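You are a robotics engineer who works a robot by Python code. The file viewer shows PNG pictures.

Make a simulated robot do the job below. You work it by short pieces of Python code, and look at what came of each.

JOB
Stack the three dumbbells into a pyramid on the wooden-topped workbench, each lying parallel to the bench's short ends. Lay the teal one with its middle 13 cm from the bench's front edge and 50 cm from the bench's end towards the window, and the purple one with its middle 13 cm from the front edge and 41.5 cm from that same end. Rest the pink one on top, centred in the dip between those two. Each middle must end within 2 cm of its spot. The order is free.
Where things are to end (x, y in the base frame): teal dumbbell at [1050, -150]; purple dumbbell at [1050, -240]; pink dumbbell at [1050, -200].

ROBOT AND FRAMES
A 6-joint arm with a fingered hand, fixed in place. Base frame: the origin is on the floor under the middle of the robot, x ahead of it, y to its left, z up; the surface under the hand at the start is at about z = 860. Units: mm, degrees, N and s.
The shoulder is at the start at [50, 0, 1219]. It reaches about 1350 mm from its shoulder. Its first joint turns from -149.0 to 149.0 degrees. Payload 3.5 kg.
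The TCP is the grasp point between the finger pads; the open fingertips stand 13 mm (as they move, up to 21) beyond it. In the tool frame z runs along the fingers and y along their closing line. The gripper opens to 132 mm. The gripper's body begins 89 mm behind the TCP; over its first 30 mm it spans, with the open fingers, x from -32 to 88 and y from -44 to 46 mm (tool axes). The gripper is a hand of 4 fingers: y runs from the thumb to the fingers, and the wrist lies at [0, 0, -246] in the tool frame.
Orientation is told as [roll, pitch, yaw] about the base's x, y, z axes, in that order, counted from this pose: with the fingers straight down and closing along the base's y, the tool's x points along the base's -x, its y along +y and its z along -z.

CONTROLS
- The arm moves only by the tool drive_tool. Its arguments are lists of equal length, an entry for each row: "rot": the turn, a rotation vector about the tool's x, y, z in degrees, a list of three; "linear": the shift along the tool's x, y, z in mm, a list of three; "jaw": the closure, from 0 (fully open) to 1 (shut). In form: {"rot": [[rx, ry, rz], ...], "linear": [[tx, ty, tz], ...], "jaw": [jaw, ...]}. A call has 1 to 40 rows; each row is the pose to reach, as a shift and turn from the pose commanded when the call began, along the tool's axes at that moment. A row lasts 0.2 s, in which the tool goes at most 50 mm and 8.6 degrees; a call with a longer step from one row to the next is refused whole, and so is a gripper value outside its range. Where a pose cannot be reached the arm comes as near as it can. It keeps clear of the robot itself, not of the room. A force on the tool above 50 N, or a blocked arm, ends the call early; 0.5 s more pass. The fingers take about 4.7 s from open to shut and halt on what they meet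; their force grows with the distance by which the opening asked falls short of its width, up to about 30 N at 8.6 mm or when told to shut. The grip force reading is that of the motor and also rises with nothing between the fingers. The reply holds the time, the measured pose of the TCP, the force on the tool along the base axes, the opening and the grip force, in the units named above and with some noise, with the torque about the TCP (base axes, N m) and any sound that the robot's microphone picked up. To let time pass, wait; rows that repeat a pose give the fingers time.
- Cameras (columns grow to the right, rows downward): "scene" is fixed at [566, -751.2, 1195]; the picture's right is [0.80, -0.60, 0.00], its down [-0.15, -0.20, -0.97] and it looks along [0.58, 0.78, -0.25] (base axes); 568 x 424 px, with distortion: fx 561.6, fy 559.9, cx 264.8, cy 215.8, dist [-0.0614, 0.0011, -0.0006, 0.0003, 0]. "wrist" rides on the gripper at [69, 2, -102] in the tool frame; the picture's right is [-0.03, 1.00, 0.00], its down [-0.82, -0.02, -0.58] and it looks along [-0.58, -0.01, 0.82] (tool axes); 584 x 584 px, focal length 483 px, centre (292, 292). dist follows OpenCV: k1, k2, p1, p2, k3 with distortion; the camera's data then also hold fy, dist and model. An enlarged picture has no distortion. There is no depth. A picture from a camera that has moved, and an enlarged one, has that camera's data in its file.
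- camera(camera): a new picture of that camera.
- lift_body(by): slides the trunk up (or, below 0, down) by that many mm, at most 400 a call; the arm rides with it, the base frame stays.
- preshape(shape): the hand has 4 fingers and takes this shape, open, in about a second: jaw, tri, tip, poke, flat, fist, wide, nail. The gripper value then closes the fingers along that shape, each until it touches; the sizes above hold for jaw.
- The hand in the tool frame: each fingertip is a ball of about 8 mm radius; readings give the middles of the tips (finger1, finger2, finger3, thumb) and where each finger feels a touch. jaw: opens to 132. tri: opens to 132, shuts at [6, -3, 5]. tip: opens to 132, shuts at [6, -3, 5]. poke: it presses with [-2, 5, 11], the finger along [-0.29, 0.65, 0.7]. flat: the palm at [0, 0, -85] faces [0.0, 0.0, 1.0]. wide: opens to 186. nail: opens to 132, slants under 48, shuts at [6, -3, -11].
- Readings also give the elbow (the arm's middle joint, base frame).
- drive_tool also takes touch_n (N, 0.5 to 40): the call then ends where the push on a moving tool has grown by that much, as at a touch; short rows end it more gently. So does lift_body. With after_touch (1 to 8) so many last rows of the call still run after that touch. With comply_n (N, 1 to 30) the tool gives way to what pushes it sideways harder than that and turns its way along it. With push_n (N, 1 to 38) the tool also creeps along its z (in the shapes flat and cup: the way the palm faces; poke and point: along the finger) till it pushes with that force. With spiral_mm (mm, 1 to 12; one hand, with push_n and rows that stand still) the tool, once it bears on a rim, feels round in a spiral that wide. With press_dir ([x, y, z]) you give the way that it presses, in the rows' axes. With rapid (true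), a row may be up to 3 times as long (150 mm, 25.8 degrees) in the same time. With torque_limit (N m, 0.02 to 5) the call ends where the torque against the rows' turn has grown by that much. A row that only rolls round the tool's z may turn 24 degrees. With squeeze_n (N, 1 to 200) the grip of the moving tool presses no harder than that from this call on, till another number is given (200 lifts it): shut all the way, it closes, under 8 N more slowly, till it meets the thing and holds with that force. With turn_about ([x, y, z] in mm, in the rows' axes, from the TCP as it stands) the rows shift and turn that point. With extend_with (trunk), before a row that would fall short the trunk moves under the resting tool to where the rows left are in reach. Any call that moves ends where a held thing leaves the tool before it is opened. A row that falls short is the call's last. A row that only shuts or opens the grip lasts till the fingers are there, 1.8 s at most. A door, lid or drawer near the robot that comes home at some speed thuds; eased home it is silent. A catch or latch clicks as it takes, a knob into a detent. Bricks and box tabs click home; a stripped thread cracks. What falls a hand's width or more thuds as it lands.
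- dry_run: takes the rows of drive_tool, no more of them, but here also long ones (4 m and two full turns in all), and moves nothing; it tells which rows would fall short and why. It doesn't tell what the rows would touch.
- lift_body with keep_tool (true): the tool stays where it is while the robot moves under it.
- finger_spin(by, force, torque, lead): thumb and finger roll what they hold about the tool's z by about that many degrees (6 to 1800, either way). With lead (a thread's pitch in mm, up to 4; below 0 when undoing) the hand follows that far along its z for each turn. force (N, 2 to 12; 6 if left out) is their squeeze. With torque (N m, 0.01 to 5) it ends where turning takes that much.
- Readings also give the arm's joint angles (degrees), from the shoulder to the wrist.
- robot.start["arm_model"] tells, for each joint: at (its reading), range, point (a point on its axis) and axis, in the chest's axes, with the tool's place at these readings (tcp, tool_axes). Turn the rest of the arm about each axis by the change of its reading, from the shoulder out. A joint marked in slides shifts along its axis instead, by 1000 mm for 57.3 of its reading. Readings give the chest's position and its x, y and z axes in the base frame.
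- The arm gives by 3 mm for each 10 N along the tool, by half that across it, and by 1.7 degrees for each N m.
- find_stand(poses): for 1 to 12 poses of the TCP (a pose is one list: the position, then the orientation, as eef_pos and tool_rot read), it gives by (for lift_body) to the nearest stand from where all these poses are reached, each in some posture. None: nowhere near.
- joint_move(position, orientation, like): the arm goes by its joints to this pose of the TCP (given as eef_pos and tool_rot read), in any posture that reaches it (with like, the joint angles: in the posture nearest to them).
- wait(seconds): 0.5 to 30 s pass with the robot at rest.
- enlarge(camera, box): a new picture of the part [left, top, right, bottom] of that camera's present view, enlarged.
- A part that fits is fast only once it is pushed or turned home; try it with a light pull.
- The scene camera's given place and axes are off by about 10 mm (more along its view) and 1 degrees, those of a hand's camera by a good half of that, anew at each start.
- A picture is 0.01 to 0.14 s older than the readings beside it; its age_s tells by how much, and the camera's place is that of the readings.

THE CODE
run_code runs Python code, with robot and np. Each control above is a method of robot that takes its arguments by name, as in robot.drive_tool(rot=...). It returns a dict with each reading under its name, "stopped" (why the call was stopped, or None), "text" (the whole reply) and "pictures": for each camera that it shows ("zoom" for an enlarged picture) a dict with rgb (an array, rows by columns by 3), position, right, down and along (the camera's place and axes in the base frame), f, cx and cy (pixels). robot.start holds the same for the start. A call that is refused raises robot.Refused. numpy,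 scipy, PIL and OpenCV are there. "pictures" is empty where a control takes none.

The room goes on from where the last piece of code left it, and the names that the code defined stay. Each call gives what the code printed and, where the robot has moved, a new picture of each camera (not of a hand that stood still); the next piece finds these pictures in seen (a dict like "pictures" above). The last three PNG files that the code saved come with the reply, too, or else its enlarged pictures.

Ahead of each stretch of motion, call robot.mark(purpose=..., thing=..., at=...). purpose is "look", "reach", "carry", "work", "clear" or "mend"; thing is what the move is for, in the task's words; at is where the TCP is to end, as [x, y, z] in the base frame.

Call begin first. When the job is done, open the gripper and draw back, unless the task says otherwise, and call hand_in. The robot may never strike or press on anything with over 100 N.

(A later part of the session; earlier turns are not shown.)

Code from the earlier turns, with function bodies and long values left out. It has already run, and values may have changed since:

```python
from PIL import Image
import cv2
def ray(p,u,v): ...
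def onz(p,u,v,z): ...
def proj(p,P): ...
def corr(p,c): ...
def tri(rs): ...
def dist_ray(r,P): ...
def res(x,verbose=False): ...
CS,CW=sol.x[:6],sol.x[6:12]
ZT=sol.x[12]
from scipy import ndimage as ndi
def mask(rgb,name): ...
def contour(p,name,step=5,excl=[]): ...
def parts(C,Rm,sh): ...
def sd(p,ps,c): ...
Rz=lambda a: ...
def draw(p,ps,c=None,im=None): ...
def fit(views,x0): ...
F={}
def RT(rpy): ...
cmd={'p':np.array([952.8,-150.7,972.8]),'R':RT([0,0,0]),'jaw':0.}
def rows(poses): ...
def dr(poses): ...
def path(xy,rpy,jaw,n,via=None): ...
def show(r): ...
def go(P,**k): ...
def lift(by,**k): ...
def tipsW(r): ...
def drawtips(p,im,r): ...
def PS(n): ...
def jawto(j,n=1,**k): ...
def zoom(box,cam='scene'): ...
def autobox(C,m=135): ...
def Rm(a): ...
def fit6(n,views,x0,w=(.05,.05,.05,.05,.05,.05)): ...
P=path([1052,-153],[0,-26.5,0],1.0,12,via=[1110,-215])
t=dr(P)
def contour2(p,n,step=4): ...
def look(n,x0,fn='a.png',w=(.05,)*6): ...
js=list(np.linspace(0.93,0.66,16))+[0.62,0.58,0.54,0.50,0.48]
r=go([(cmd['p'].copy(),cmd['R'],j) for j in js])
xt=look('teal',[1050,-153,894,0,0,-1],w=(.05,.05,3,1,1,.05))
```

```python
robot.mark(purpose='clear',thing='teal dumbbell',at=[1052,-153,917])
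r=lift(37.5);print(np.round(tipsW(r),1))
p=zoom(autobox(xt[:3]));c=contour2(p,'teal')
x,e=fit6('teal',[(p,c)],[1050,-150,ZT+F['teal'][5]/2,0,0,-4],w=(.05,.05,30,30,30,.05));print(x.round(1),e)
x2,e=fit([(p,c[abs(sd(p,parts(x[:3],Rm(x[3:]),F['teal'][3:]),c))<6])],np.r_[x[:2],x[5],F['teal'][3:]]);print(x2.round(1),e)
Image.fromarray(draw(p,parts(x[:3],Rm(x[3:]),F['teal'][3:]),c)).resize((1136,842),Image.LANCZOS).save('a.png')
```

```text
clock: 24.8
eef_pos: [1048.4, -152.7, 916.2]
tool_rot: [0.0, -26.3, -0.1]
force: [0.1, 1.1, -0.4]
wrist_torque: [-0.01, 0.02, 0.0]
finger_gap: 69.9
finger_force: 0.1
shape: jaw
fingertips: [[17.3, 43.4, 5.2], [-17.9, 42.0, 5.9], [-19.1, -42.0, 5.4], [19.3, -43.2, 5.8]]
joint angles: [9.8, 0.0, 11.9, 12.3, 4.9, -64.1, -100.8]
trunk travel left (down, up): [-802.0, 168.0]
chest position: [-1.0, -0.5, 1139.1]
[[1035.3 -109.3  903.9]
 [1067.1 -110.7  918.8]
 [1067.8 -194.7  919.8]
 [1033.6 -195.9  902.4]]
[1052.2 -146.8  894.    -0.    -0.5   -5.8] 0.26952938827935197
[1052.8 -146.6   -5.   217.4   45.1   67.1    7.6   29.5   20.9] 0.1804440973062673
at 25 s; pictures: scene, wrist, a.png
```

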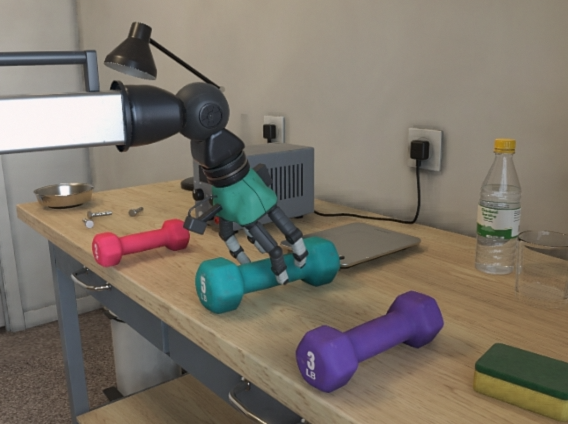

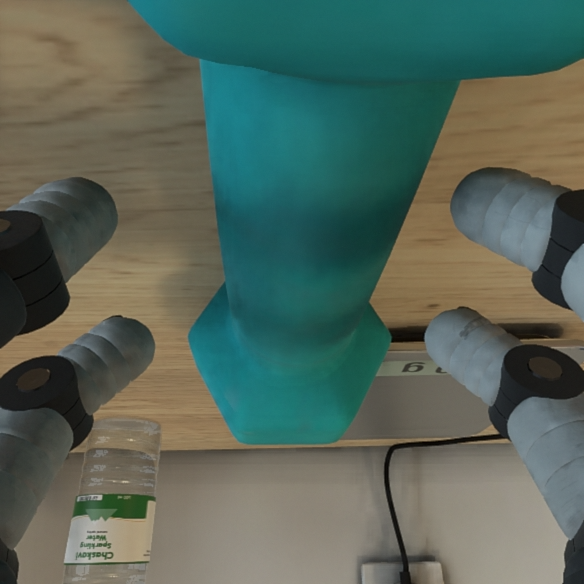

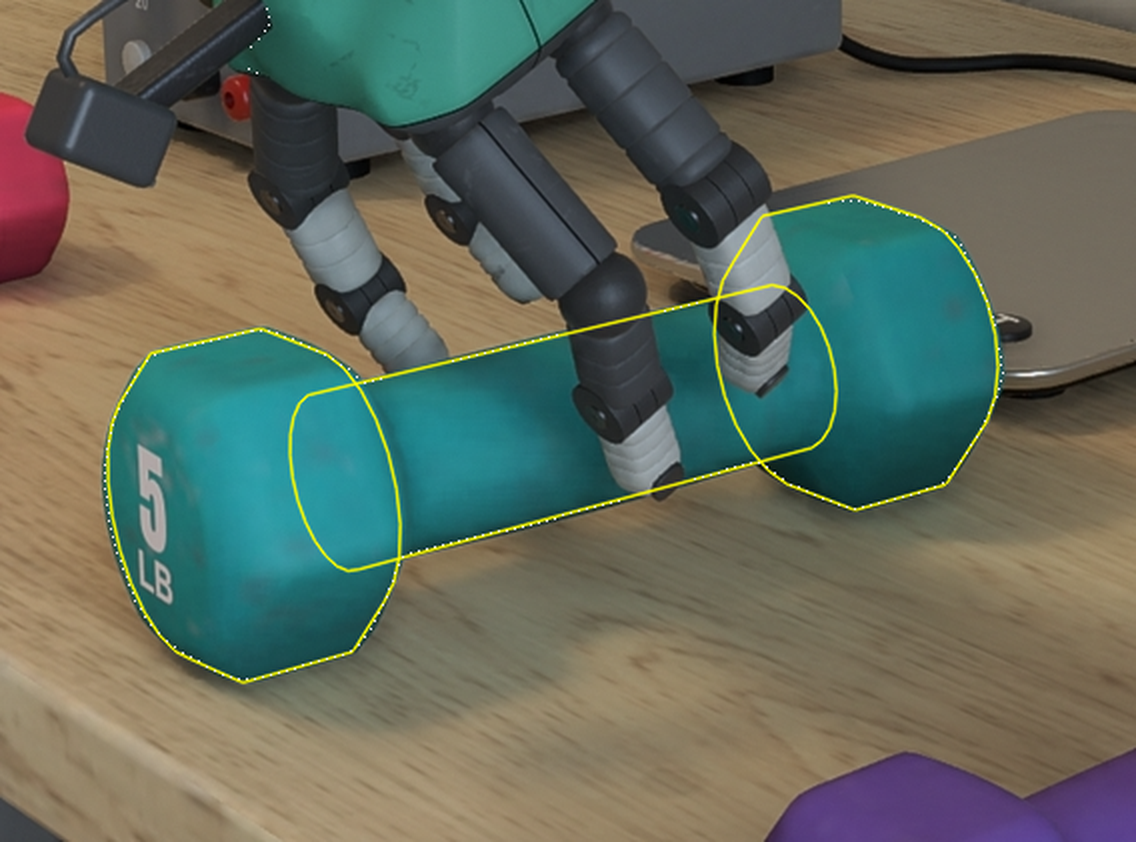

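```python
pS,cS=p,c[abs(sd(p,parts(x[:3],Rm(x[3:]),F['teal'][3:]),c))<6]
W2=seen['wrist'];pw=corr(W2,CW);cw_=contour(pw,'teal',excl=[(0,470,584,584)])
xw,e=fit6('teal',[(pw,cw_)],x,w=(.05,.05,30,30,30,.05));print('wrist',xw.round(1),e)
x3,e=fit([(pS,cS),(pw,cw_)],x2);print(x3.round(1),e)
Image.fromarray(draw(pw,parts(np.r_[x3[:2],ZT+x3[5]/2],Rz(x3[2]),x3[3:]),cw_)).save('a.png')
print(cmd)
```

```text
wrist [1049.  -148.9  894.6   -0.     0.5   -4.4] 0.16739205308082356
[1051.  -149.    -4.6  216.5   43.6   68.1    8.    29.7   21. ] 0.3992091114653583
{'p': array([1052.        , -153.        ,  917.17766674]), 'R': array([[-0.89493436,  0.        ,  0.44619781],
       [ 0.        ,  1.        ,  0.        ],
       [-0.44619781,  0.        , -0.89493436]]), 'jaw': 0.48}
at 25 s; pictures: a.png
```

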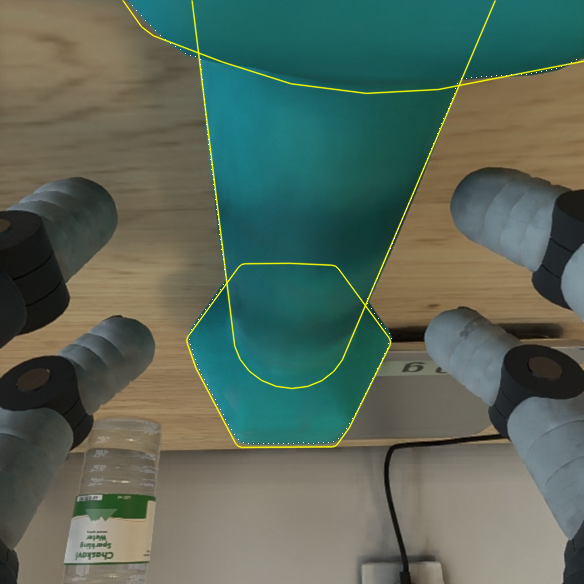

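```python
F['teal'][3:]=[215,43,67.5,7.5,30,21]
robot.mark(purpose='mend',thing='teal dumbbell',at=[1050,-149,891])
P=path([1051.5,-149],[0,0,-4.5],0.56,8);t=dr(P);print(t)
if t.startswith('every'):
    r=go(P);print(np.round(tipsW(r),1),cmd['p'])
```

```text
every row is in reach
clock: 26.8
eef_pos: [1048.2, -150.2, 892.0]
tool_rot: [-0.1, 0.1, -4.5]
force: [0.9, 0.0, -0.2]
wrist_torque: [0.02, -0.01, 0.0]
finger_gap: 57.4
finger_force: 0.1
shape: jaw
fingertips: [[19.0, 37.5, 5.1], [-18.2, 36.9, 5.1], [-17.5, -37.3, 5.0], [18.9, -37.1, 6.1]]
joint angles: [8.5, 0.0, 15.0, 15.4, -0.1, -90.1, -94.0]
joints allow a turn about the tool's z of: [260.0, -70.0]
trunk travel left (down, up): [-802.0, 168.0]
chest position: [-1.1, -0.4, 1139.2]
[[1032.2 -111.3  886.9]
 [1069.2 -114.8  886.8]
 [1062.7 -188.8  887. ]
 [1026.4 -185.7  886. ]] [1051.5 -149.   891.3]
at 27 s; pictures: scene, wrist
```

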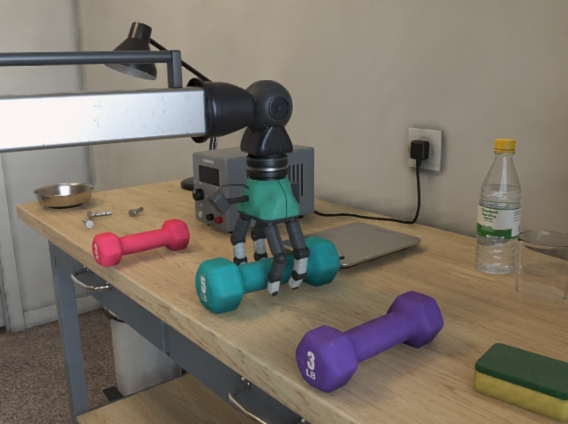

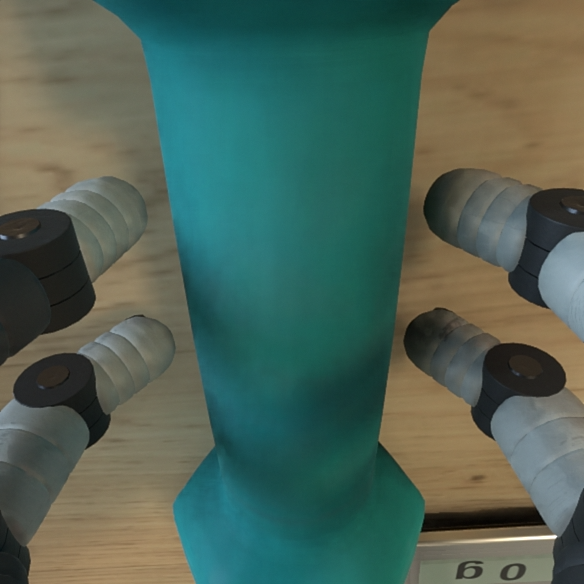

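```python
pw=corr(seen['wrist'],CW);xw,e=fit6('teal',[(pw,contour(pw,'teal'))],[1050,-149,894,0,0,-4.5],w=(.05,.05,30,30,30,.05));print('wrist',xw.round(1),e)
cmd['p'][:2]=[1048.2,-149.6]
r=jawto(0.79,2);print(np.round(tipsW(r),1))
r=lift(10);print(np.round(tipsW(r),1))
pw=corr(robot.camera(camera='wrist')['pictures']['wrist'],CW);xw,e=fit6('teal',[(pw,contour(pw,'teal'))],[1050,-149,904,0,0,-4.5]);print('wrist',xw.round(1),e)
xt=look('teal',[1050,-149,904,0,0,-4.5])
```

```text
wrist [1050.1 -148.3  894.     0.     0.    -4.5] 0.17284270200783008
clock: 28.3
eef_pos: [1048.3, -148.2, 889.6]
tool_rot: [-0.1, 0.1, -4.4]
force: [-2.5, -0.2, -8.5]
mean force: [-1.08, 0.13, -2.9]
wrist_torque: [0.0, -0.04, 0.07]
finger_gap: 34.4
finger_force: 22.8
shape: jaw
fingertips: [[18.2, 26.8, 4.6], [-17.7, 25.6, 4.7], [-18.5, -23.2, 4.1], [19.3, -22.6, 4.8]]
touch: [[18.2, 21.0, 2.9], [-18.0, 21.1, 3.1], [-18.3, -19.0, 3.4], [19.4, -19.1, 2.9]]
joint angles: [8.5, 0.0, 14.9, 15.3, -0.1, -90.0, -94.0]
joints allow a turn about the tool's z of: [260.0, -70.0]
trunk travel left (down, up): [-802.0, 168.0]
chest position: [1.8, 0.4, 1137.8]
[[1032.2 -120.1  885. ]
 [1067.9 -124.   884.8]
 [1065.  -172.8  885.5]
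 [1027.3 -169.3  884.9]]
clock: 29.4
eef_pos: [1049.4, -149.2, 904.5]
tool_rot: [-0.1, 0.4, -4.5]
force: [0.5, -0.3, -22.2]
wrist_torque: [0.01, 0.11, 0.01]
finger_gap: 33.7
finger_force: 21.5
shape: jaw
fingertips: [[18.2, 26.8, 4.6], [-17.7, 25.6, 4.7], [-18.1, -24.3, 5.5], [19.3, -22.6, 4.8]]
touch: [[18.1, 21.2, 3.7], [-17.5, 20.8, 4.0], [-18.3, -18.4, 2.9], [18.6, -19.2, 3.4]]
joint angles: [8.4, 0.0, 15.0, 15.4, -0.1, -90.1, -93.9]
trunk travel left (down, up): [-812.0, 158.0]
chest position: [2.5, -0.5, 1154.2]
[[1033.3 -121.1  900. ]
 [1069.  -125.1  899.6]
 [1065.5 -174.9  898.9]
 [1028.4 -170.2  899.9]]
wrist [1056.6 -149.   909.3   -0.3    1.8   -4.7] 0.25080157659244
teal [1051.4 -150.2  910.3   -3.2    1.6   -5.1] 0.25
at 29 s; pictures: scene, wrist, a.png
```

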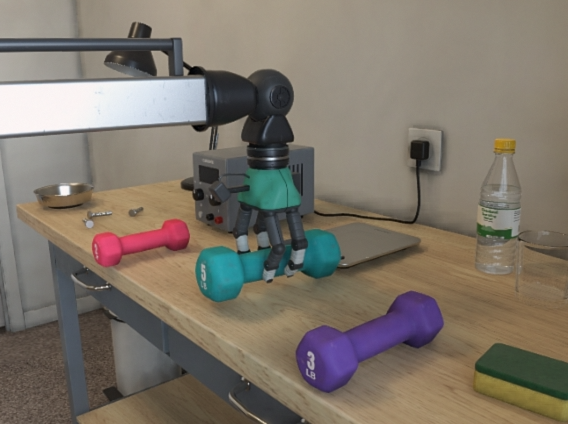

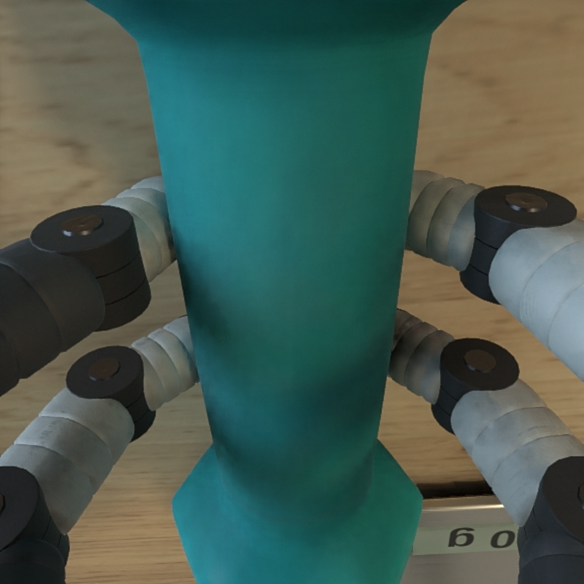

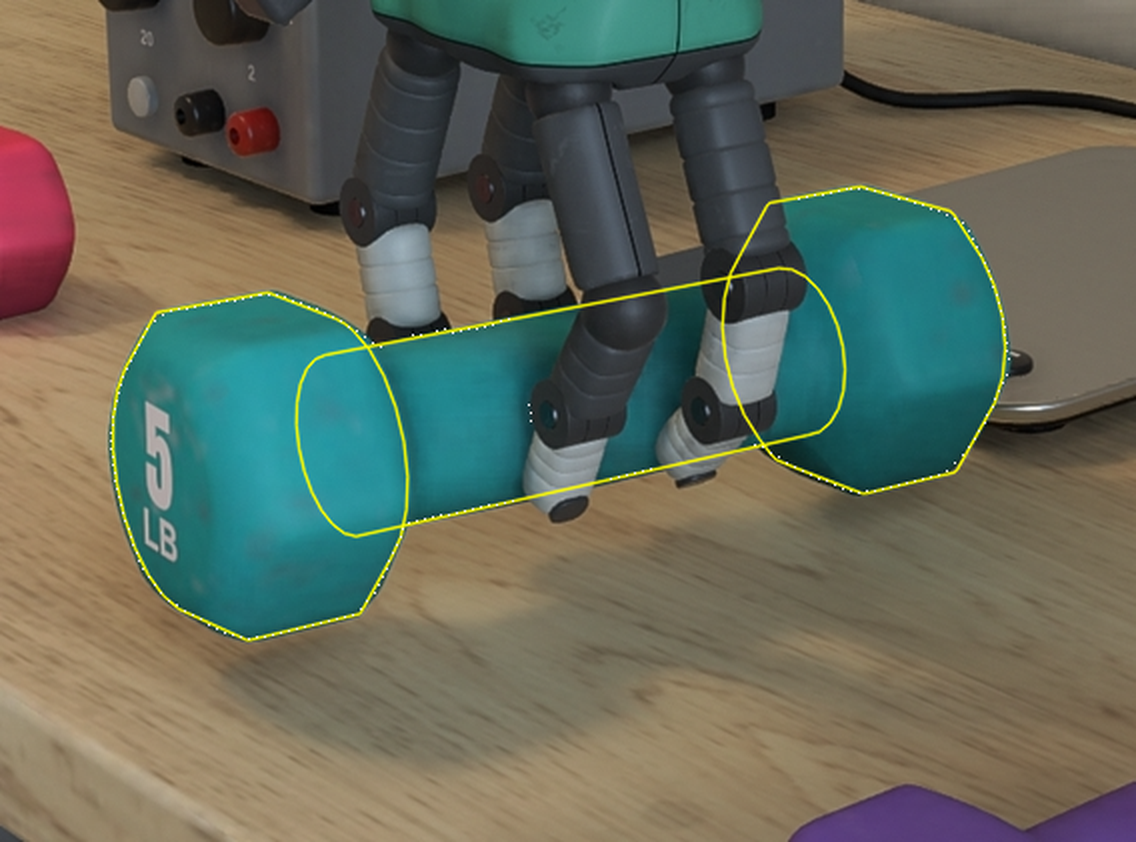

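```python
robot.mark(purpose='mend',thing='teal dumbbell',at=[1046,-154,889])
r=go(path([1045.7,-154],[0,0,0.1],0.79,4))
r=lift(-17,touch_n=12);print(np.round(tipsW(r),1))
xt=look('teal',[1048,-153,894,0,0,0])
```

```text
clock: 31.7
eef_pos: [1048.9, -154.2, 905.9]
tool_rot: [-0.1, 0.0, 0.0]
force: [0.6, -0.5, -22.3]
wrist_torque: [-0.01, 0.1, -0.01]
finger_gap: 33.7
finger_force: 20.9
shape: jaw
fingertips: [[18.2, 26.8, 4.6], [-17.7, 25.6, 4.7], [-18.1, -24.3, 5.5], [19.3, -22.6, 4.8]]
touch: [[18.2, 20.9, 3.8], [-18.8, 20.9, 3.4], [-17.6, -19.2, 2.6], [19.5, -19.2, 3.1]]
joint angles: [8.7, 0.0, 14.9, 15.3, 0.0, -90.0, -98.6]
joints allow a turn about the tool's z of: [270.0, -70.0]
trunk travel left (down, up): [-812.0, 158.0]
chest position: [2.1, -0.4, 1154.0]
clock: 33.8
eef_pos: [1050.6, -152.3, 896.8]
tool_rot: [-0.1, -0.1, 0.0]
force: [-0.8, 0.1, -22.1]
wrist_torque: [-0.07, 0.03, 0.01]
finger_gap: 33.6
finger_force: 20.8
shape: jaw
fingertips: [[18.2, 26.8, 4.6], [-17.7, 25.6, 4.7], [-18.1, -24.3, 5.5], [19.3, -22.6, 4.8]]
touch: [[18.4, 22.3, 3.6], [-17.8, 20.6, 4.3], [-18.4, -18.9, 3.0], [19.0, -19.1, 3.2]]
joint angles: [8.7, 0.0, 14.9, 15.3, 0.0, -89.9, -98.6]
trunk travel left (down, up): [-803.0, 167.0]
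chest position: [3.0, -0.2, 1144.2]
stopped: the force on the tool changed by as much as was asked; the commanded pose is now the measured one
STOPPED the force on the tool changed by as much as was asked; the commanded pose is now the measured one
[[1032.4 -125.5  892.1]
 [1068.3 -126.7  892.1]
 [1068.7 -176.6  891.4]
 [1031.3 -174.9  892. ]]
teal [1051.6 -154.   899.7   -2.6    1.3   -0.6] 0.28
at 34 s; pictures: scene, wrist, a.png
```

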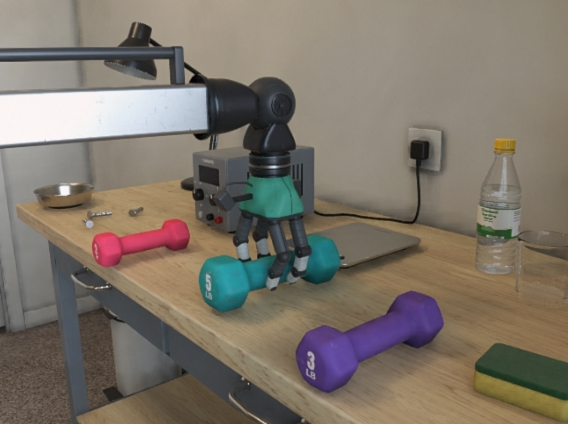

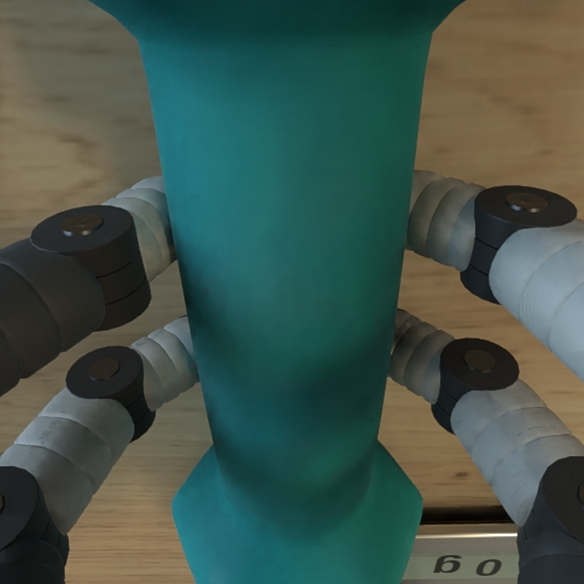

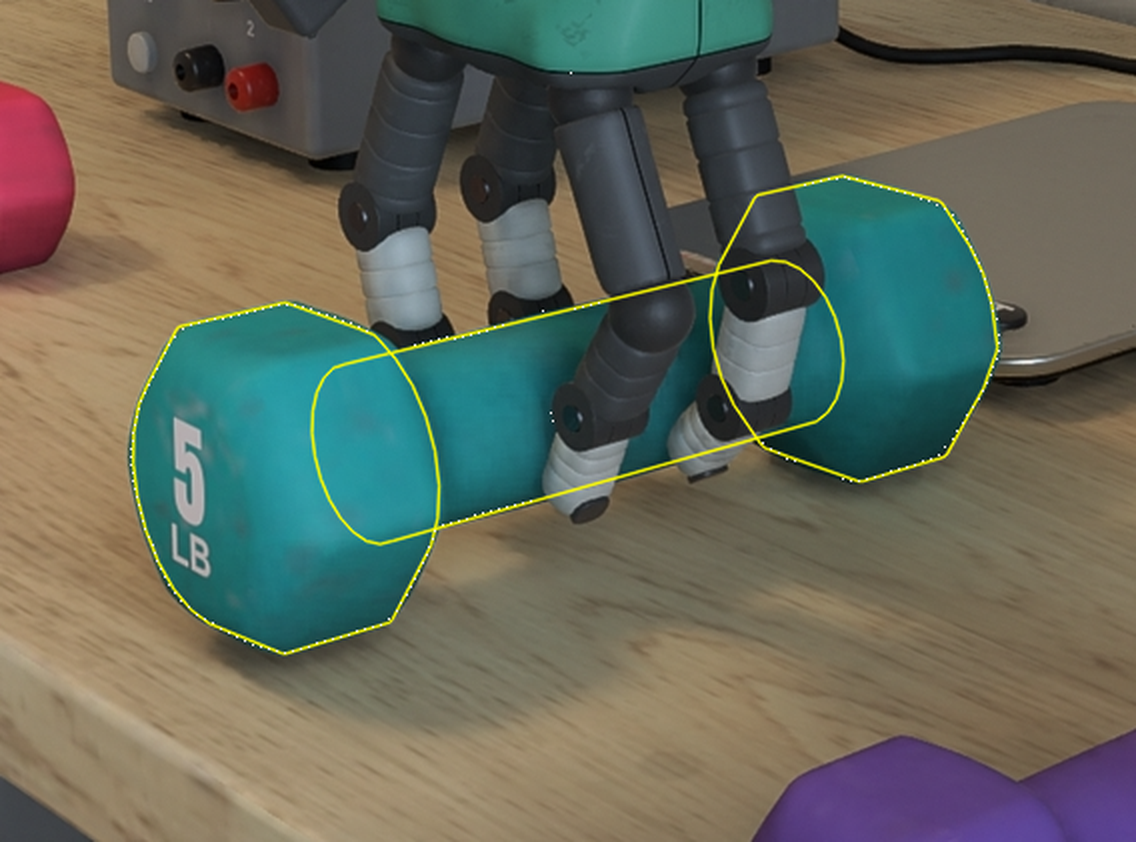

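```python
def sync(r):
    cmd['p']=np.array(r['eef_pos'],float)
robot.mark(purpose='carry',thing='teal dumbbell',at=[1050,-153,890])
r=lift(-7);sync(r)
if r['force'][2]>-19:
    robot.mark(purpose='clear',thing='teal dumbbell',at=[1050,-153,958])
    r=go([(cmd['p'].copy(),cmd['R'],j) for j in [0.76,0.73,0.70,0.66,0.62,0.58,0.54,0.50]])
    r=lift(958-r['eef_pos'][2]);sync(r)
    pw=corr(robot.camera(camera='wrist')['pictures']['wrist'],CW);xw,e=fit6('teal',[(pw,contour(pw,'teal'))],[1050,-153,894,0,0,0],w=(.05,.05,30,30,30,.05));print('wrist',xw.round(1),e)
xt=look('teal',[1050,-153,894,0,0,0],w=(.05,.05,30,30,30,.05))
```

```text
clock: 34.8
eef_pos: [1048.9, -154.3, 890.6]
tool_rot: [0.0, -0.3, -0.1]
force: [3.2, -1.7, -6.3]
wrist_torque: [0.04, -0.01, -0.02]
finger_gap: 33.6
finger_force: 21.3
shape: jaw
fingertips: [[18.2, 26.8, 4.6], [-17.7, 25.6, 4.7], [-18.1, -24.3, 5.5], [19.3, -22.6, 4.8]]
touch: [[17.3, 21.0, 2.8], [-18.0, 21.0, 2.7], [-17.9, -19.3, 3.2], [19.2, -20.0, 3.2]]
joint angles: [8.8, 0.0, 14.9, 15.3, 0.1, -89.6, -98.7]
trunk travel left (down, up): [-796.0, 174.0]
chest position: [0.7, -0.2, 1137.0]
clock: 38.8
eef_pos: [1048.5, -154.5, 890.6]
tool_rot: [0.0, -0.2, -0.1]
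force: [0.6, 0.4, 0.1]
mean force: [0.12, -0.14, -3.37]
wrist_torque: [0.01, 0.0, 0.0]
finger_gap: 65.9
finger_force: 0.0
shape: jaw
fingertips: [[18.0, 40.6, 5.4], [-18.2, 41.3, 5.0], [-18.4, -41.1, 5.6], [19.4, -41.3, 5.5]]
joint angles: [8.8, 0.0, 15.0, 15.4, 0.0, -89.8, -98.7]
joints allow a turn about the tool's z of: [270.0, -70.0]
trunk travel left (down, up): [-802.0, 168.0]
chest position: [1.7, 0.4, 1137.1]
clock: 40.1
eef_pos: [1048.7, -155.2, 957.2]
tool_rot: [0.0, -0.2, -0.1]
force: [0.6, 0.6, -0.1]
wrist_torque: [-0.03, 0.0, 0.02]
finger_gap: 65.9
finger_force: 0.2
shape: jaw
fingertips: [[18.0, 40.6, 5.4], [-18.2, 41.3, 5.0], [-18.4, -41.1, 5.6], [19.4, -41.3, 5.5]]
joint angles: [8.8, 0.0, 15.0, 15.4, 0.0, -89.8, -98.7]
trunk travel left (down, up): [-869.0, 101.0]
chest position: [-0.1, 0.3, 1204.5]
wrist [1053.6 -153.3  894.     0.    -0.    -0.4] 0.4143969274720739
teal [1053.  -152.7  894.    -0.    -0.    -1.1] 0.3
at 40 s; pictures: scene, wrist, a.png
```

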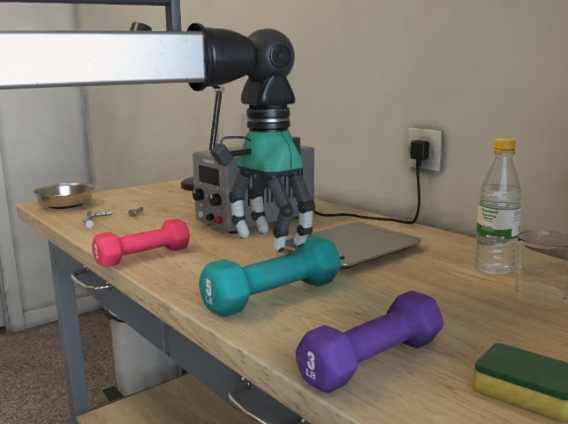

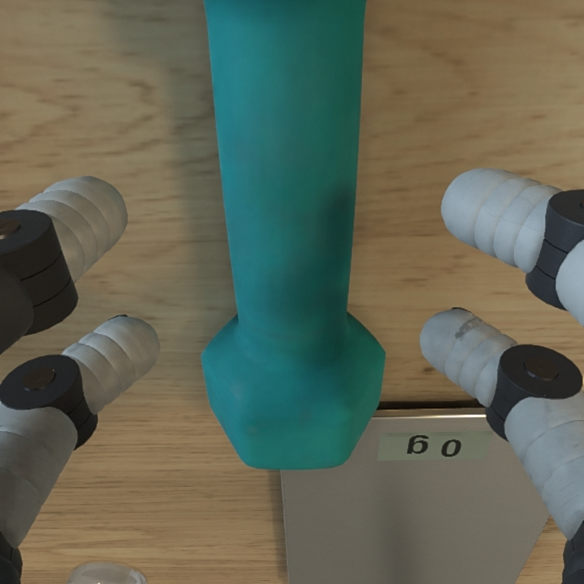

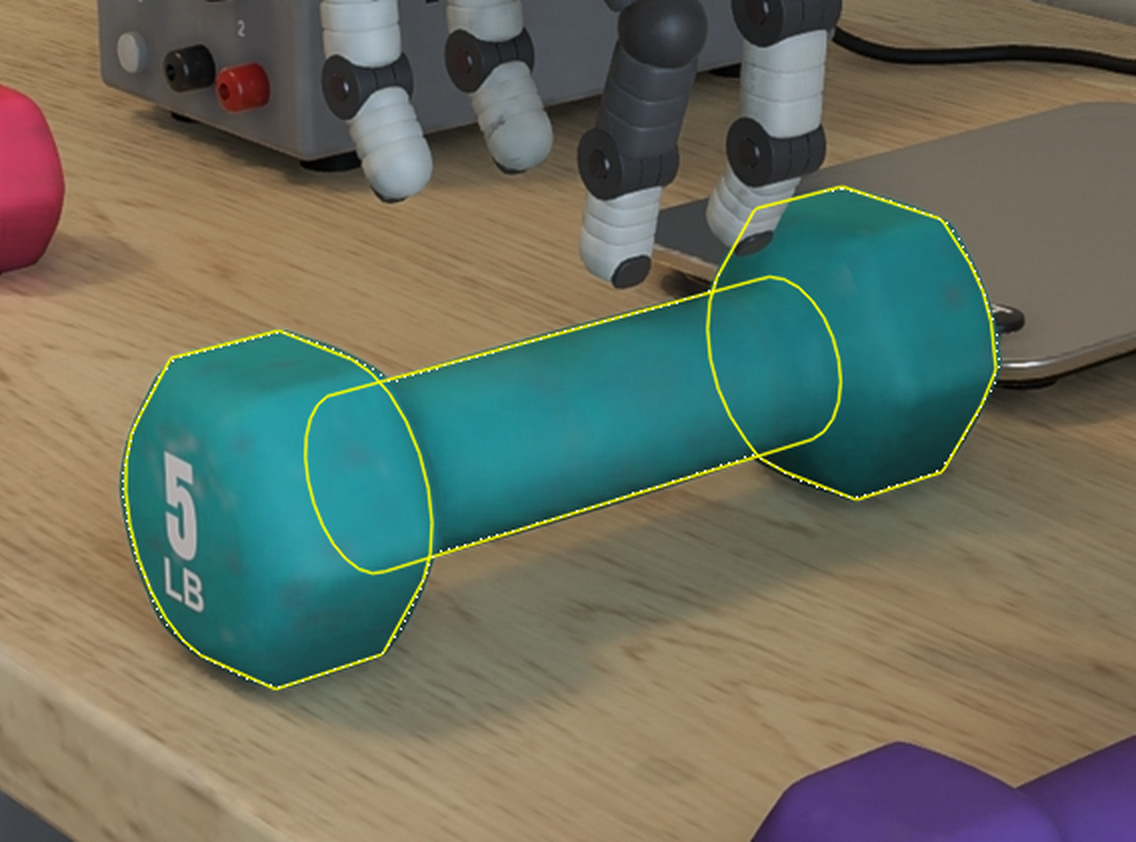

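```python
XT=np.array([1052.5,-153.2,894,0,0,-0.5])
cmd['p'][:2]=[1048.7,-154.6];cmd['R']=RT([0,-0.2,-0.1])
robot.mark(purpose='reach',thing='purple dumbbell',at=[1017,-381,888])
P=path([1016.5,-381],[0,0,0],0.52,10);t=dr(P);print(t)
if t.startswith('every'): r=go(P)
FLAT=(.05,.05,30,30,30,.05)
def wlook(n,x0,w=FLAT,fn='b.png',excl=[]):
    pw=corr(robot.camera(camera='wrist')['pictures']['wrist'],CW);c=contour(pw,n,excl=excl);x,e=fit6(n,[(pw,c)],x0,w=w);print('wrist',n,x.round(1),round(e,2))
    Image.fromarray(draw(pw,parts(x[:3],Rm(x[3:]),F[n][3:]),c)).save(fn);return x
xw=wlook('purple',[1017,-380,889.3,0,0,0]);xp=look('purple',[1017,-380,889.3,0,0,0],w=FLAT)
```

```text
every row is in reach
clock: 42.5
eef_pos: [1017.4, -381.8, 958.1]
tool_rot: [0.0, -0.2, -0.1]
force: [0.3, 0.4, 0.1]
wrist_torque: [0.0, -0.01, 0.0]
finger_gap: 63.9
finger_force: 0.0
shape: jaw
fingertips: [[18.2, 40.0, 5.6], [-17.8, 39.3, 5.3], [-17.9, -40.2, 5.5], [19.0, -40.7, 5.1]]
joint angles: [21.6, 0.0, 15.8, 16.2, 0.1, -89.8, -111.5]
joints allow a turn about the tool's z of: [280.0, -60.0]
trunk travel left (down, up): [-869.0, 101.0]
chest position: [-0.2, 0.3, 1205.0]
wrist purple [1016.8 -380.8  889.3   -0.     0.     0.2] 0.18
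Traceback (most recent call last):
  File "code23", line 11, in <module>
    xw=wlook('purple',[1017,-380,889.3,0,0,0]);xp=look('purple',[1017,-380,889.3,0,0,0],w=FLAT)
                                                  ~~~~^^^^^^^^^^^^^^^^^^^^^^^^^^^^^^^^^^^^^^^^^
  File "code14", line 10, in look
    p=zoom(autobox(x0[:3]));c=contour2(p,n);x,e=fit6(n,[(p,c)],x0,w);print(n,x.round(1),round(e,2))
  File "code13", line 4, in zoom
    def zoom(box,cam='scene'):return corr(robot.enlarge(camera=cam,box=box)['pictures']['zoom'],CS if cam=='scene' else CW)
                                          ~~~~~~~~~~~~~^^^^^^^^^^^^^^^^^^^^
Refused: 425 is not a number from 0 to 424
at 42 s; pictures: scene, wrist, b.png
```

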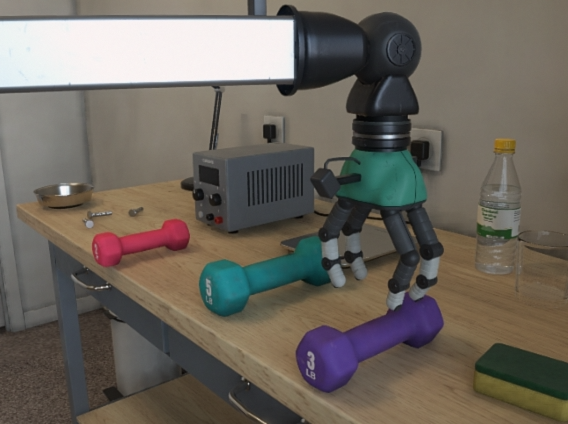

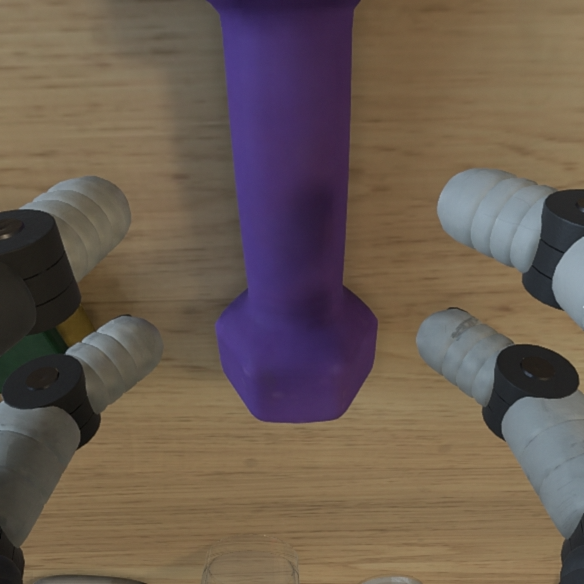

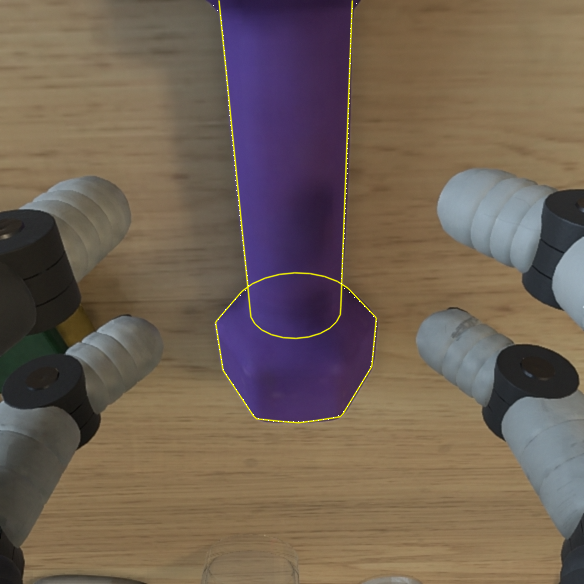

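```python
_ab=autobox
def autobox(C,m=135):
    b=_ab(C,m);return [max(b[0],0),max(b[1],0),min(b[2],568),min(b[3],424)]
r=lift(-69.5)
r=jawto(0.815,2);print(np.round(tipsW(r),1));zg=r['eef_pos'][2]
if r['finger_force']>13:
    robot.mark(purpose='carry',thing='purple dumbbell',at=[1052,-238,888])
    r=lift(20)
    xp=look('purple',[1017,-381,911,0,0,0])
```

```text
clock: 43.8
eef_pos: [1016.5, -381.7, 887.3]
tool_rot: [0.0, -0.2, -0.1]
force: [-0.7, -0.1, -0.4]
wrist_torque: [0.01, 0.0, 0.0]
finger_gap: 63.9
finger_force: 0.0
shape: jaw
fingertips: [[18.2, 40.0, 5.6], [-17.8, 39.3, 5.3], [-17.9, -40.2, 5.5], [19.0, -40.7, 5.1]]
joint angles: [21.6, 0.0, 15.8, 16.2, 0.1, -89.8, -111.4]
trunk travel left (down, up): [-800.0, 170.0]
chest position: [-0.1, -0.7, 1134.2]
clock: 45.3
eef_pos: [1017.2, -382.2, 886.5]
tool_rot: [0.0, -0.2, -0.1]
force: [-0.2, 0.1, -6.7]
mean force: [-0.51, 0.38, -2.26]
wrist_torque: [0.03, 0.04, 0.01]
finger_gap: 32.3
finger_force: 27.2
shape: jaw
fingertips: [[17.6, 22.8, 3.7], [-18.5, 22.6, 3.6], [-18.0, -20.8, 4.8], [19.1, -21.3, 3.9]]
touch: [[18.2, 19.1, 2.9], [-17.9, 18.5, 3.4], [-18.3, -16.6, 2.4], [18.3, -16.9, 3.1]]
joint angles: [21.6, 0.0, 15.8, 16.2, 0.1, -89.8, -111.4]
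joints allow a turn about the tool's z of: [280.0, -60.0]
trunk travel left (down, up): [-800.0, 170.0]
chest position: [0.5, 0.3, 1133.6]
[[ 999.7 -359.4  882.7]
 [1035.8 -359.6  883. ]
 [1035.2 -403.   881.8]
 [ 998.1 -403.5  882.5]]
clock: 46.3
eef_pos: [1018.2, -381.2, 910.2]
tool_rot: [0.0, -0.2, -0.1]
force: [-0.4, 0.4, -13.5]
wrist_torque: [0.02, -0.01, -0.01]
finger_gap: 32.4
finger_force: 27.4
shape: jaw
fingertips: [[17.6, 22.8, 3.7], [-18.5, 22.6, 3.6], [-18.0, -20.8, 4.8], [19.1, -21.3, 3.9]]
touch: [[18.1, 18.2, 3.4], [-17.7, 19.1, 2.5], [-17.8, -17.4, 3.0], [18.0, -16.8, 2.8]]
joint angles: [21.5, 0.0, 15.8, 16.2, 0.1, -89.8, -111.4]
trunk travel left (down, up): [-820.0, 150.0]
chest position: [0.8, 0.3, 1157.9]
purple [1021.1 -379.1  911.4    0.2   -0.2   -0.2] 0.17
at 46 s; pictures: scene, wrist, a.png
```

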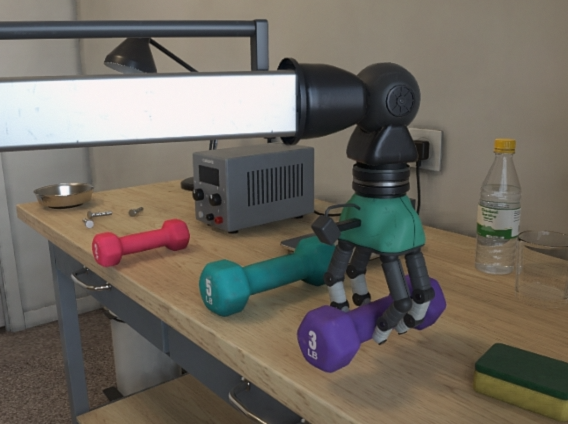

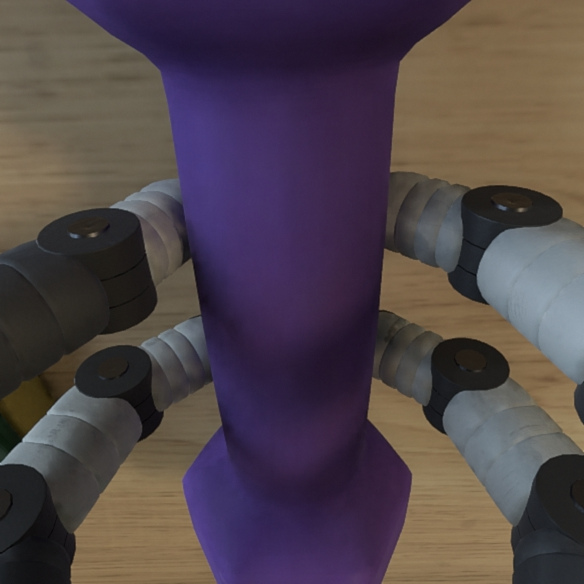

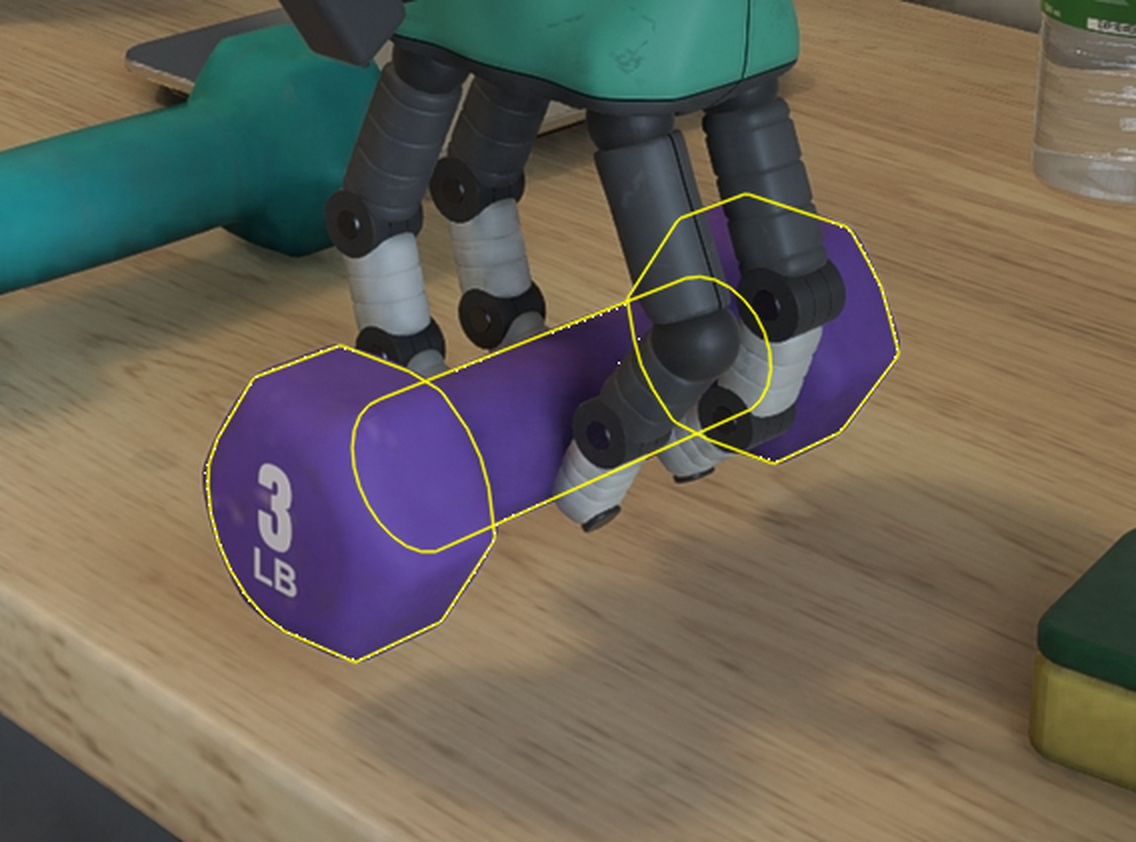

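```python
P=path([1051,-238],[0,0,-0.4],0.815,9,via=[1042,-310]);t=dr(P);print(t)
if t.startswith('every'): r=go(P)
xp=look('purple',[1052,-238,911,0,0,0])
xw=wlook('purple',xp,w=(.05,.05,1,1,1,.05))
xw=wlook('teal',XT,fn='c.png')
```

```text
every row is in reach
clock: 48.4
eef_pos: [1052.4, -238.0, 910.3]
tool_rot: [-0.1, -0.2, -0.1]
force: [0.1, 0.8, -14.0]
wrist_torque: [0.02, 0.03, -0.01]
finger_gap: 32.4
finger_force: 27.6
shape: jaw
fingertips: [[17.6, 22.8, 3.7], [-18.5, 22.6, 3.6], [-18.0, -20.8, 4.8], [19.1, -21.3, 3.9]]
touch: [[17.9, 18.5, 3.0], [-18.0, 17.8, 2.8], [-17.6, -16.6, 2.4], [18.0, -16.6, 3.3]]
joint angles: [13.4, 0.0, 15.5, 15.9, 0.0, -89.8, -103.3]
joints allow a turn about the tool's z of: [270.0, -70.0]
trunk travel left (down, up): [-820.0, 150.0]
chest position: [0.6, 0.6, 1157.4]
purple [1053.5 -236.4  912.8   -0.3   -0.2   -0.3] 0.16
wrist purple [1052.  -237.6  911.9   -0.4   -0.1    0.2] 0.15
wrist teal [1051.1 -154.7  894.     0.    -0.    -0.1] 2.83
at 48 s; pictures: scene, wrist, a.png, b.png, c.png
```

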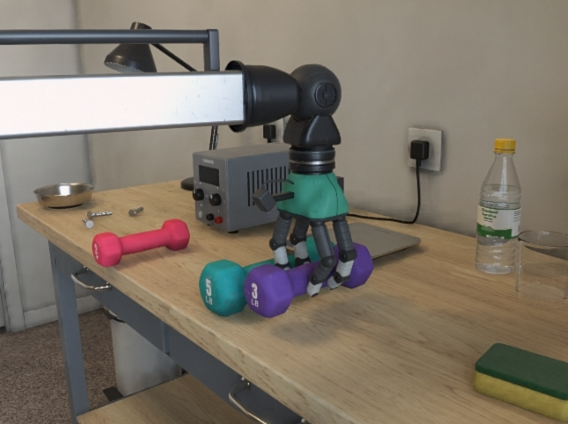

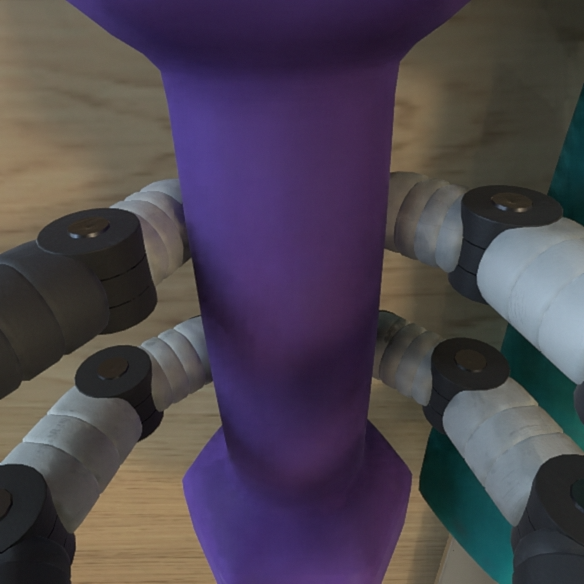

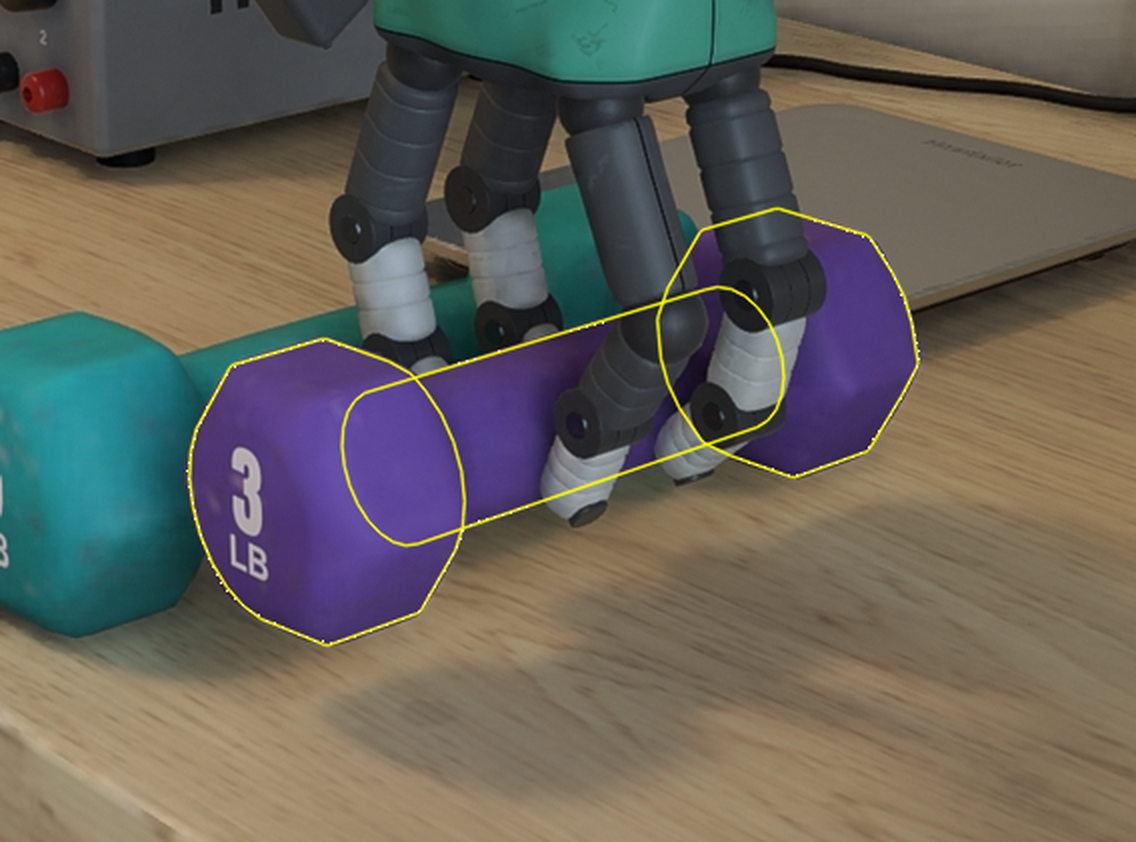

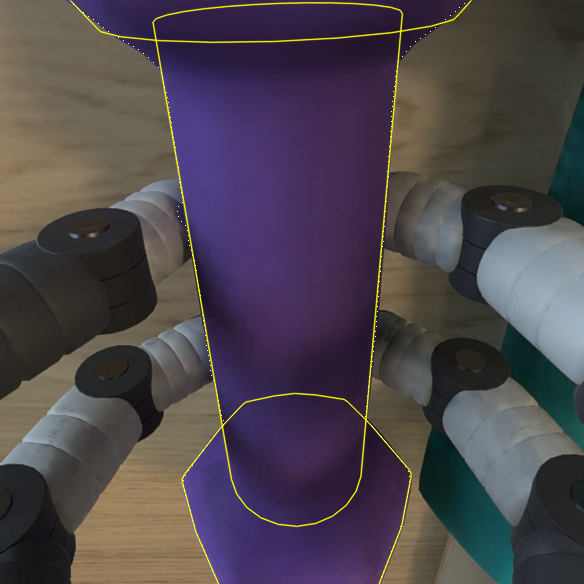

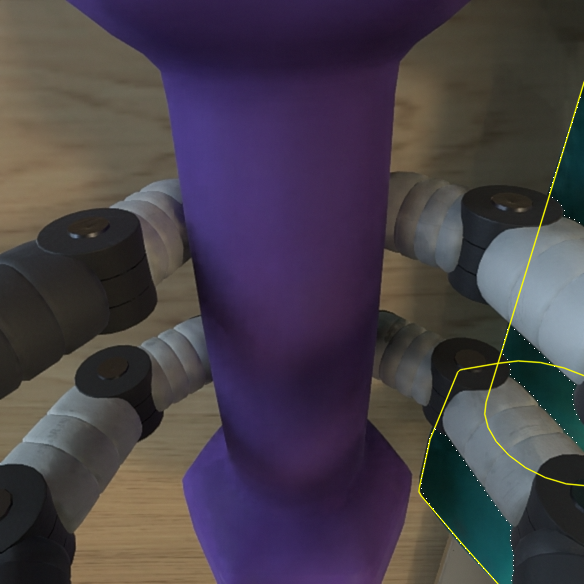

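```python
r=lift(-24);sync(r)
if r['force'][2]>-11.5:
    robot.mark(purpose='clear',thing='purple dumbbell',at=[1052,-238,958])
    r=go([(cmd['p'].copy(),cmd['R'],j) for j in [0.78,0.745,0.71,0.67,0.63]])
    if r['stopped'] is None and np.linalg.norm(r['force'])<5:
        r=lift(958-r['eef_pos'][2]);sync(r)
xp=look('purple',[1052,-238,889.3,0,0,0],w=FLAT)
xw=wlook('purple',xp)
xw=wlook('teal',XT,fn='c.png')
```

```text
clock: 49.4
eef_pos: [1051.3, -240.1, 887.1]
tool_rot: [0.2, -0.1, 0.0]
force: [0.6, 1.6, -12.6]
wrist_torque: [0.02, 0.02, -0.02]
finger_gap: 32.4
finger_force: 27.5
shape: jaw
fingertips: [[17.6, 22.8, 3.7], [-18.5, 22.6, 3.6], [-18.0, -20.8, 4.8], [19.1, -21.3, 3.9]]
touch: [[17.7, 18.0, 2.9], [-18.2, 17.9, 2.7], [-18.5, -17.4, 2.6], [18.0, -16.8, 3.4]]
joint angles: [13.4, 0.0, 15.5, 15.9, 0.1, -89.8, -103.3]
trunk travel left (down, up): [-796.0, 174.0]
chest position: [1.0, -0.9, 1134.8]
purple [1052.5 -236.6  889.3   -0.    -0.    -0.2] 0.16
wrist purple [1050.5 -238.2  889.3   -0.     0.     0.2] 0.19
wrist teal [1050.5 -149.2  894.     0.    -0.    -3.7] 2.61
at 49 s; pictures: scene, wrist, a.png, b.png, c.png
```

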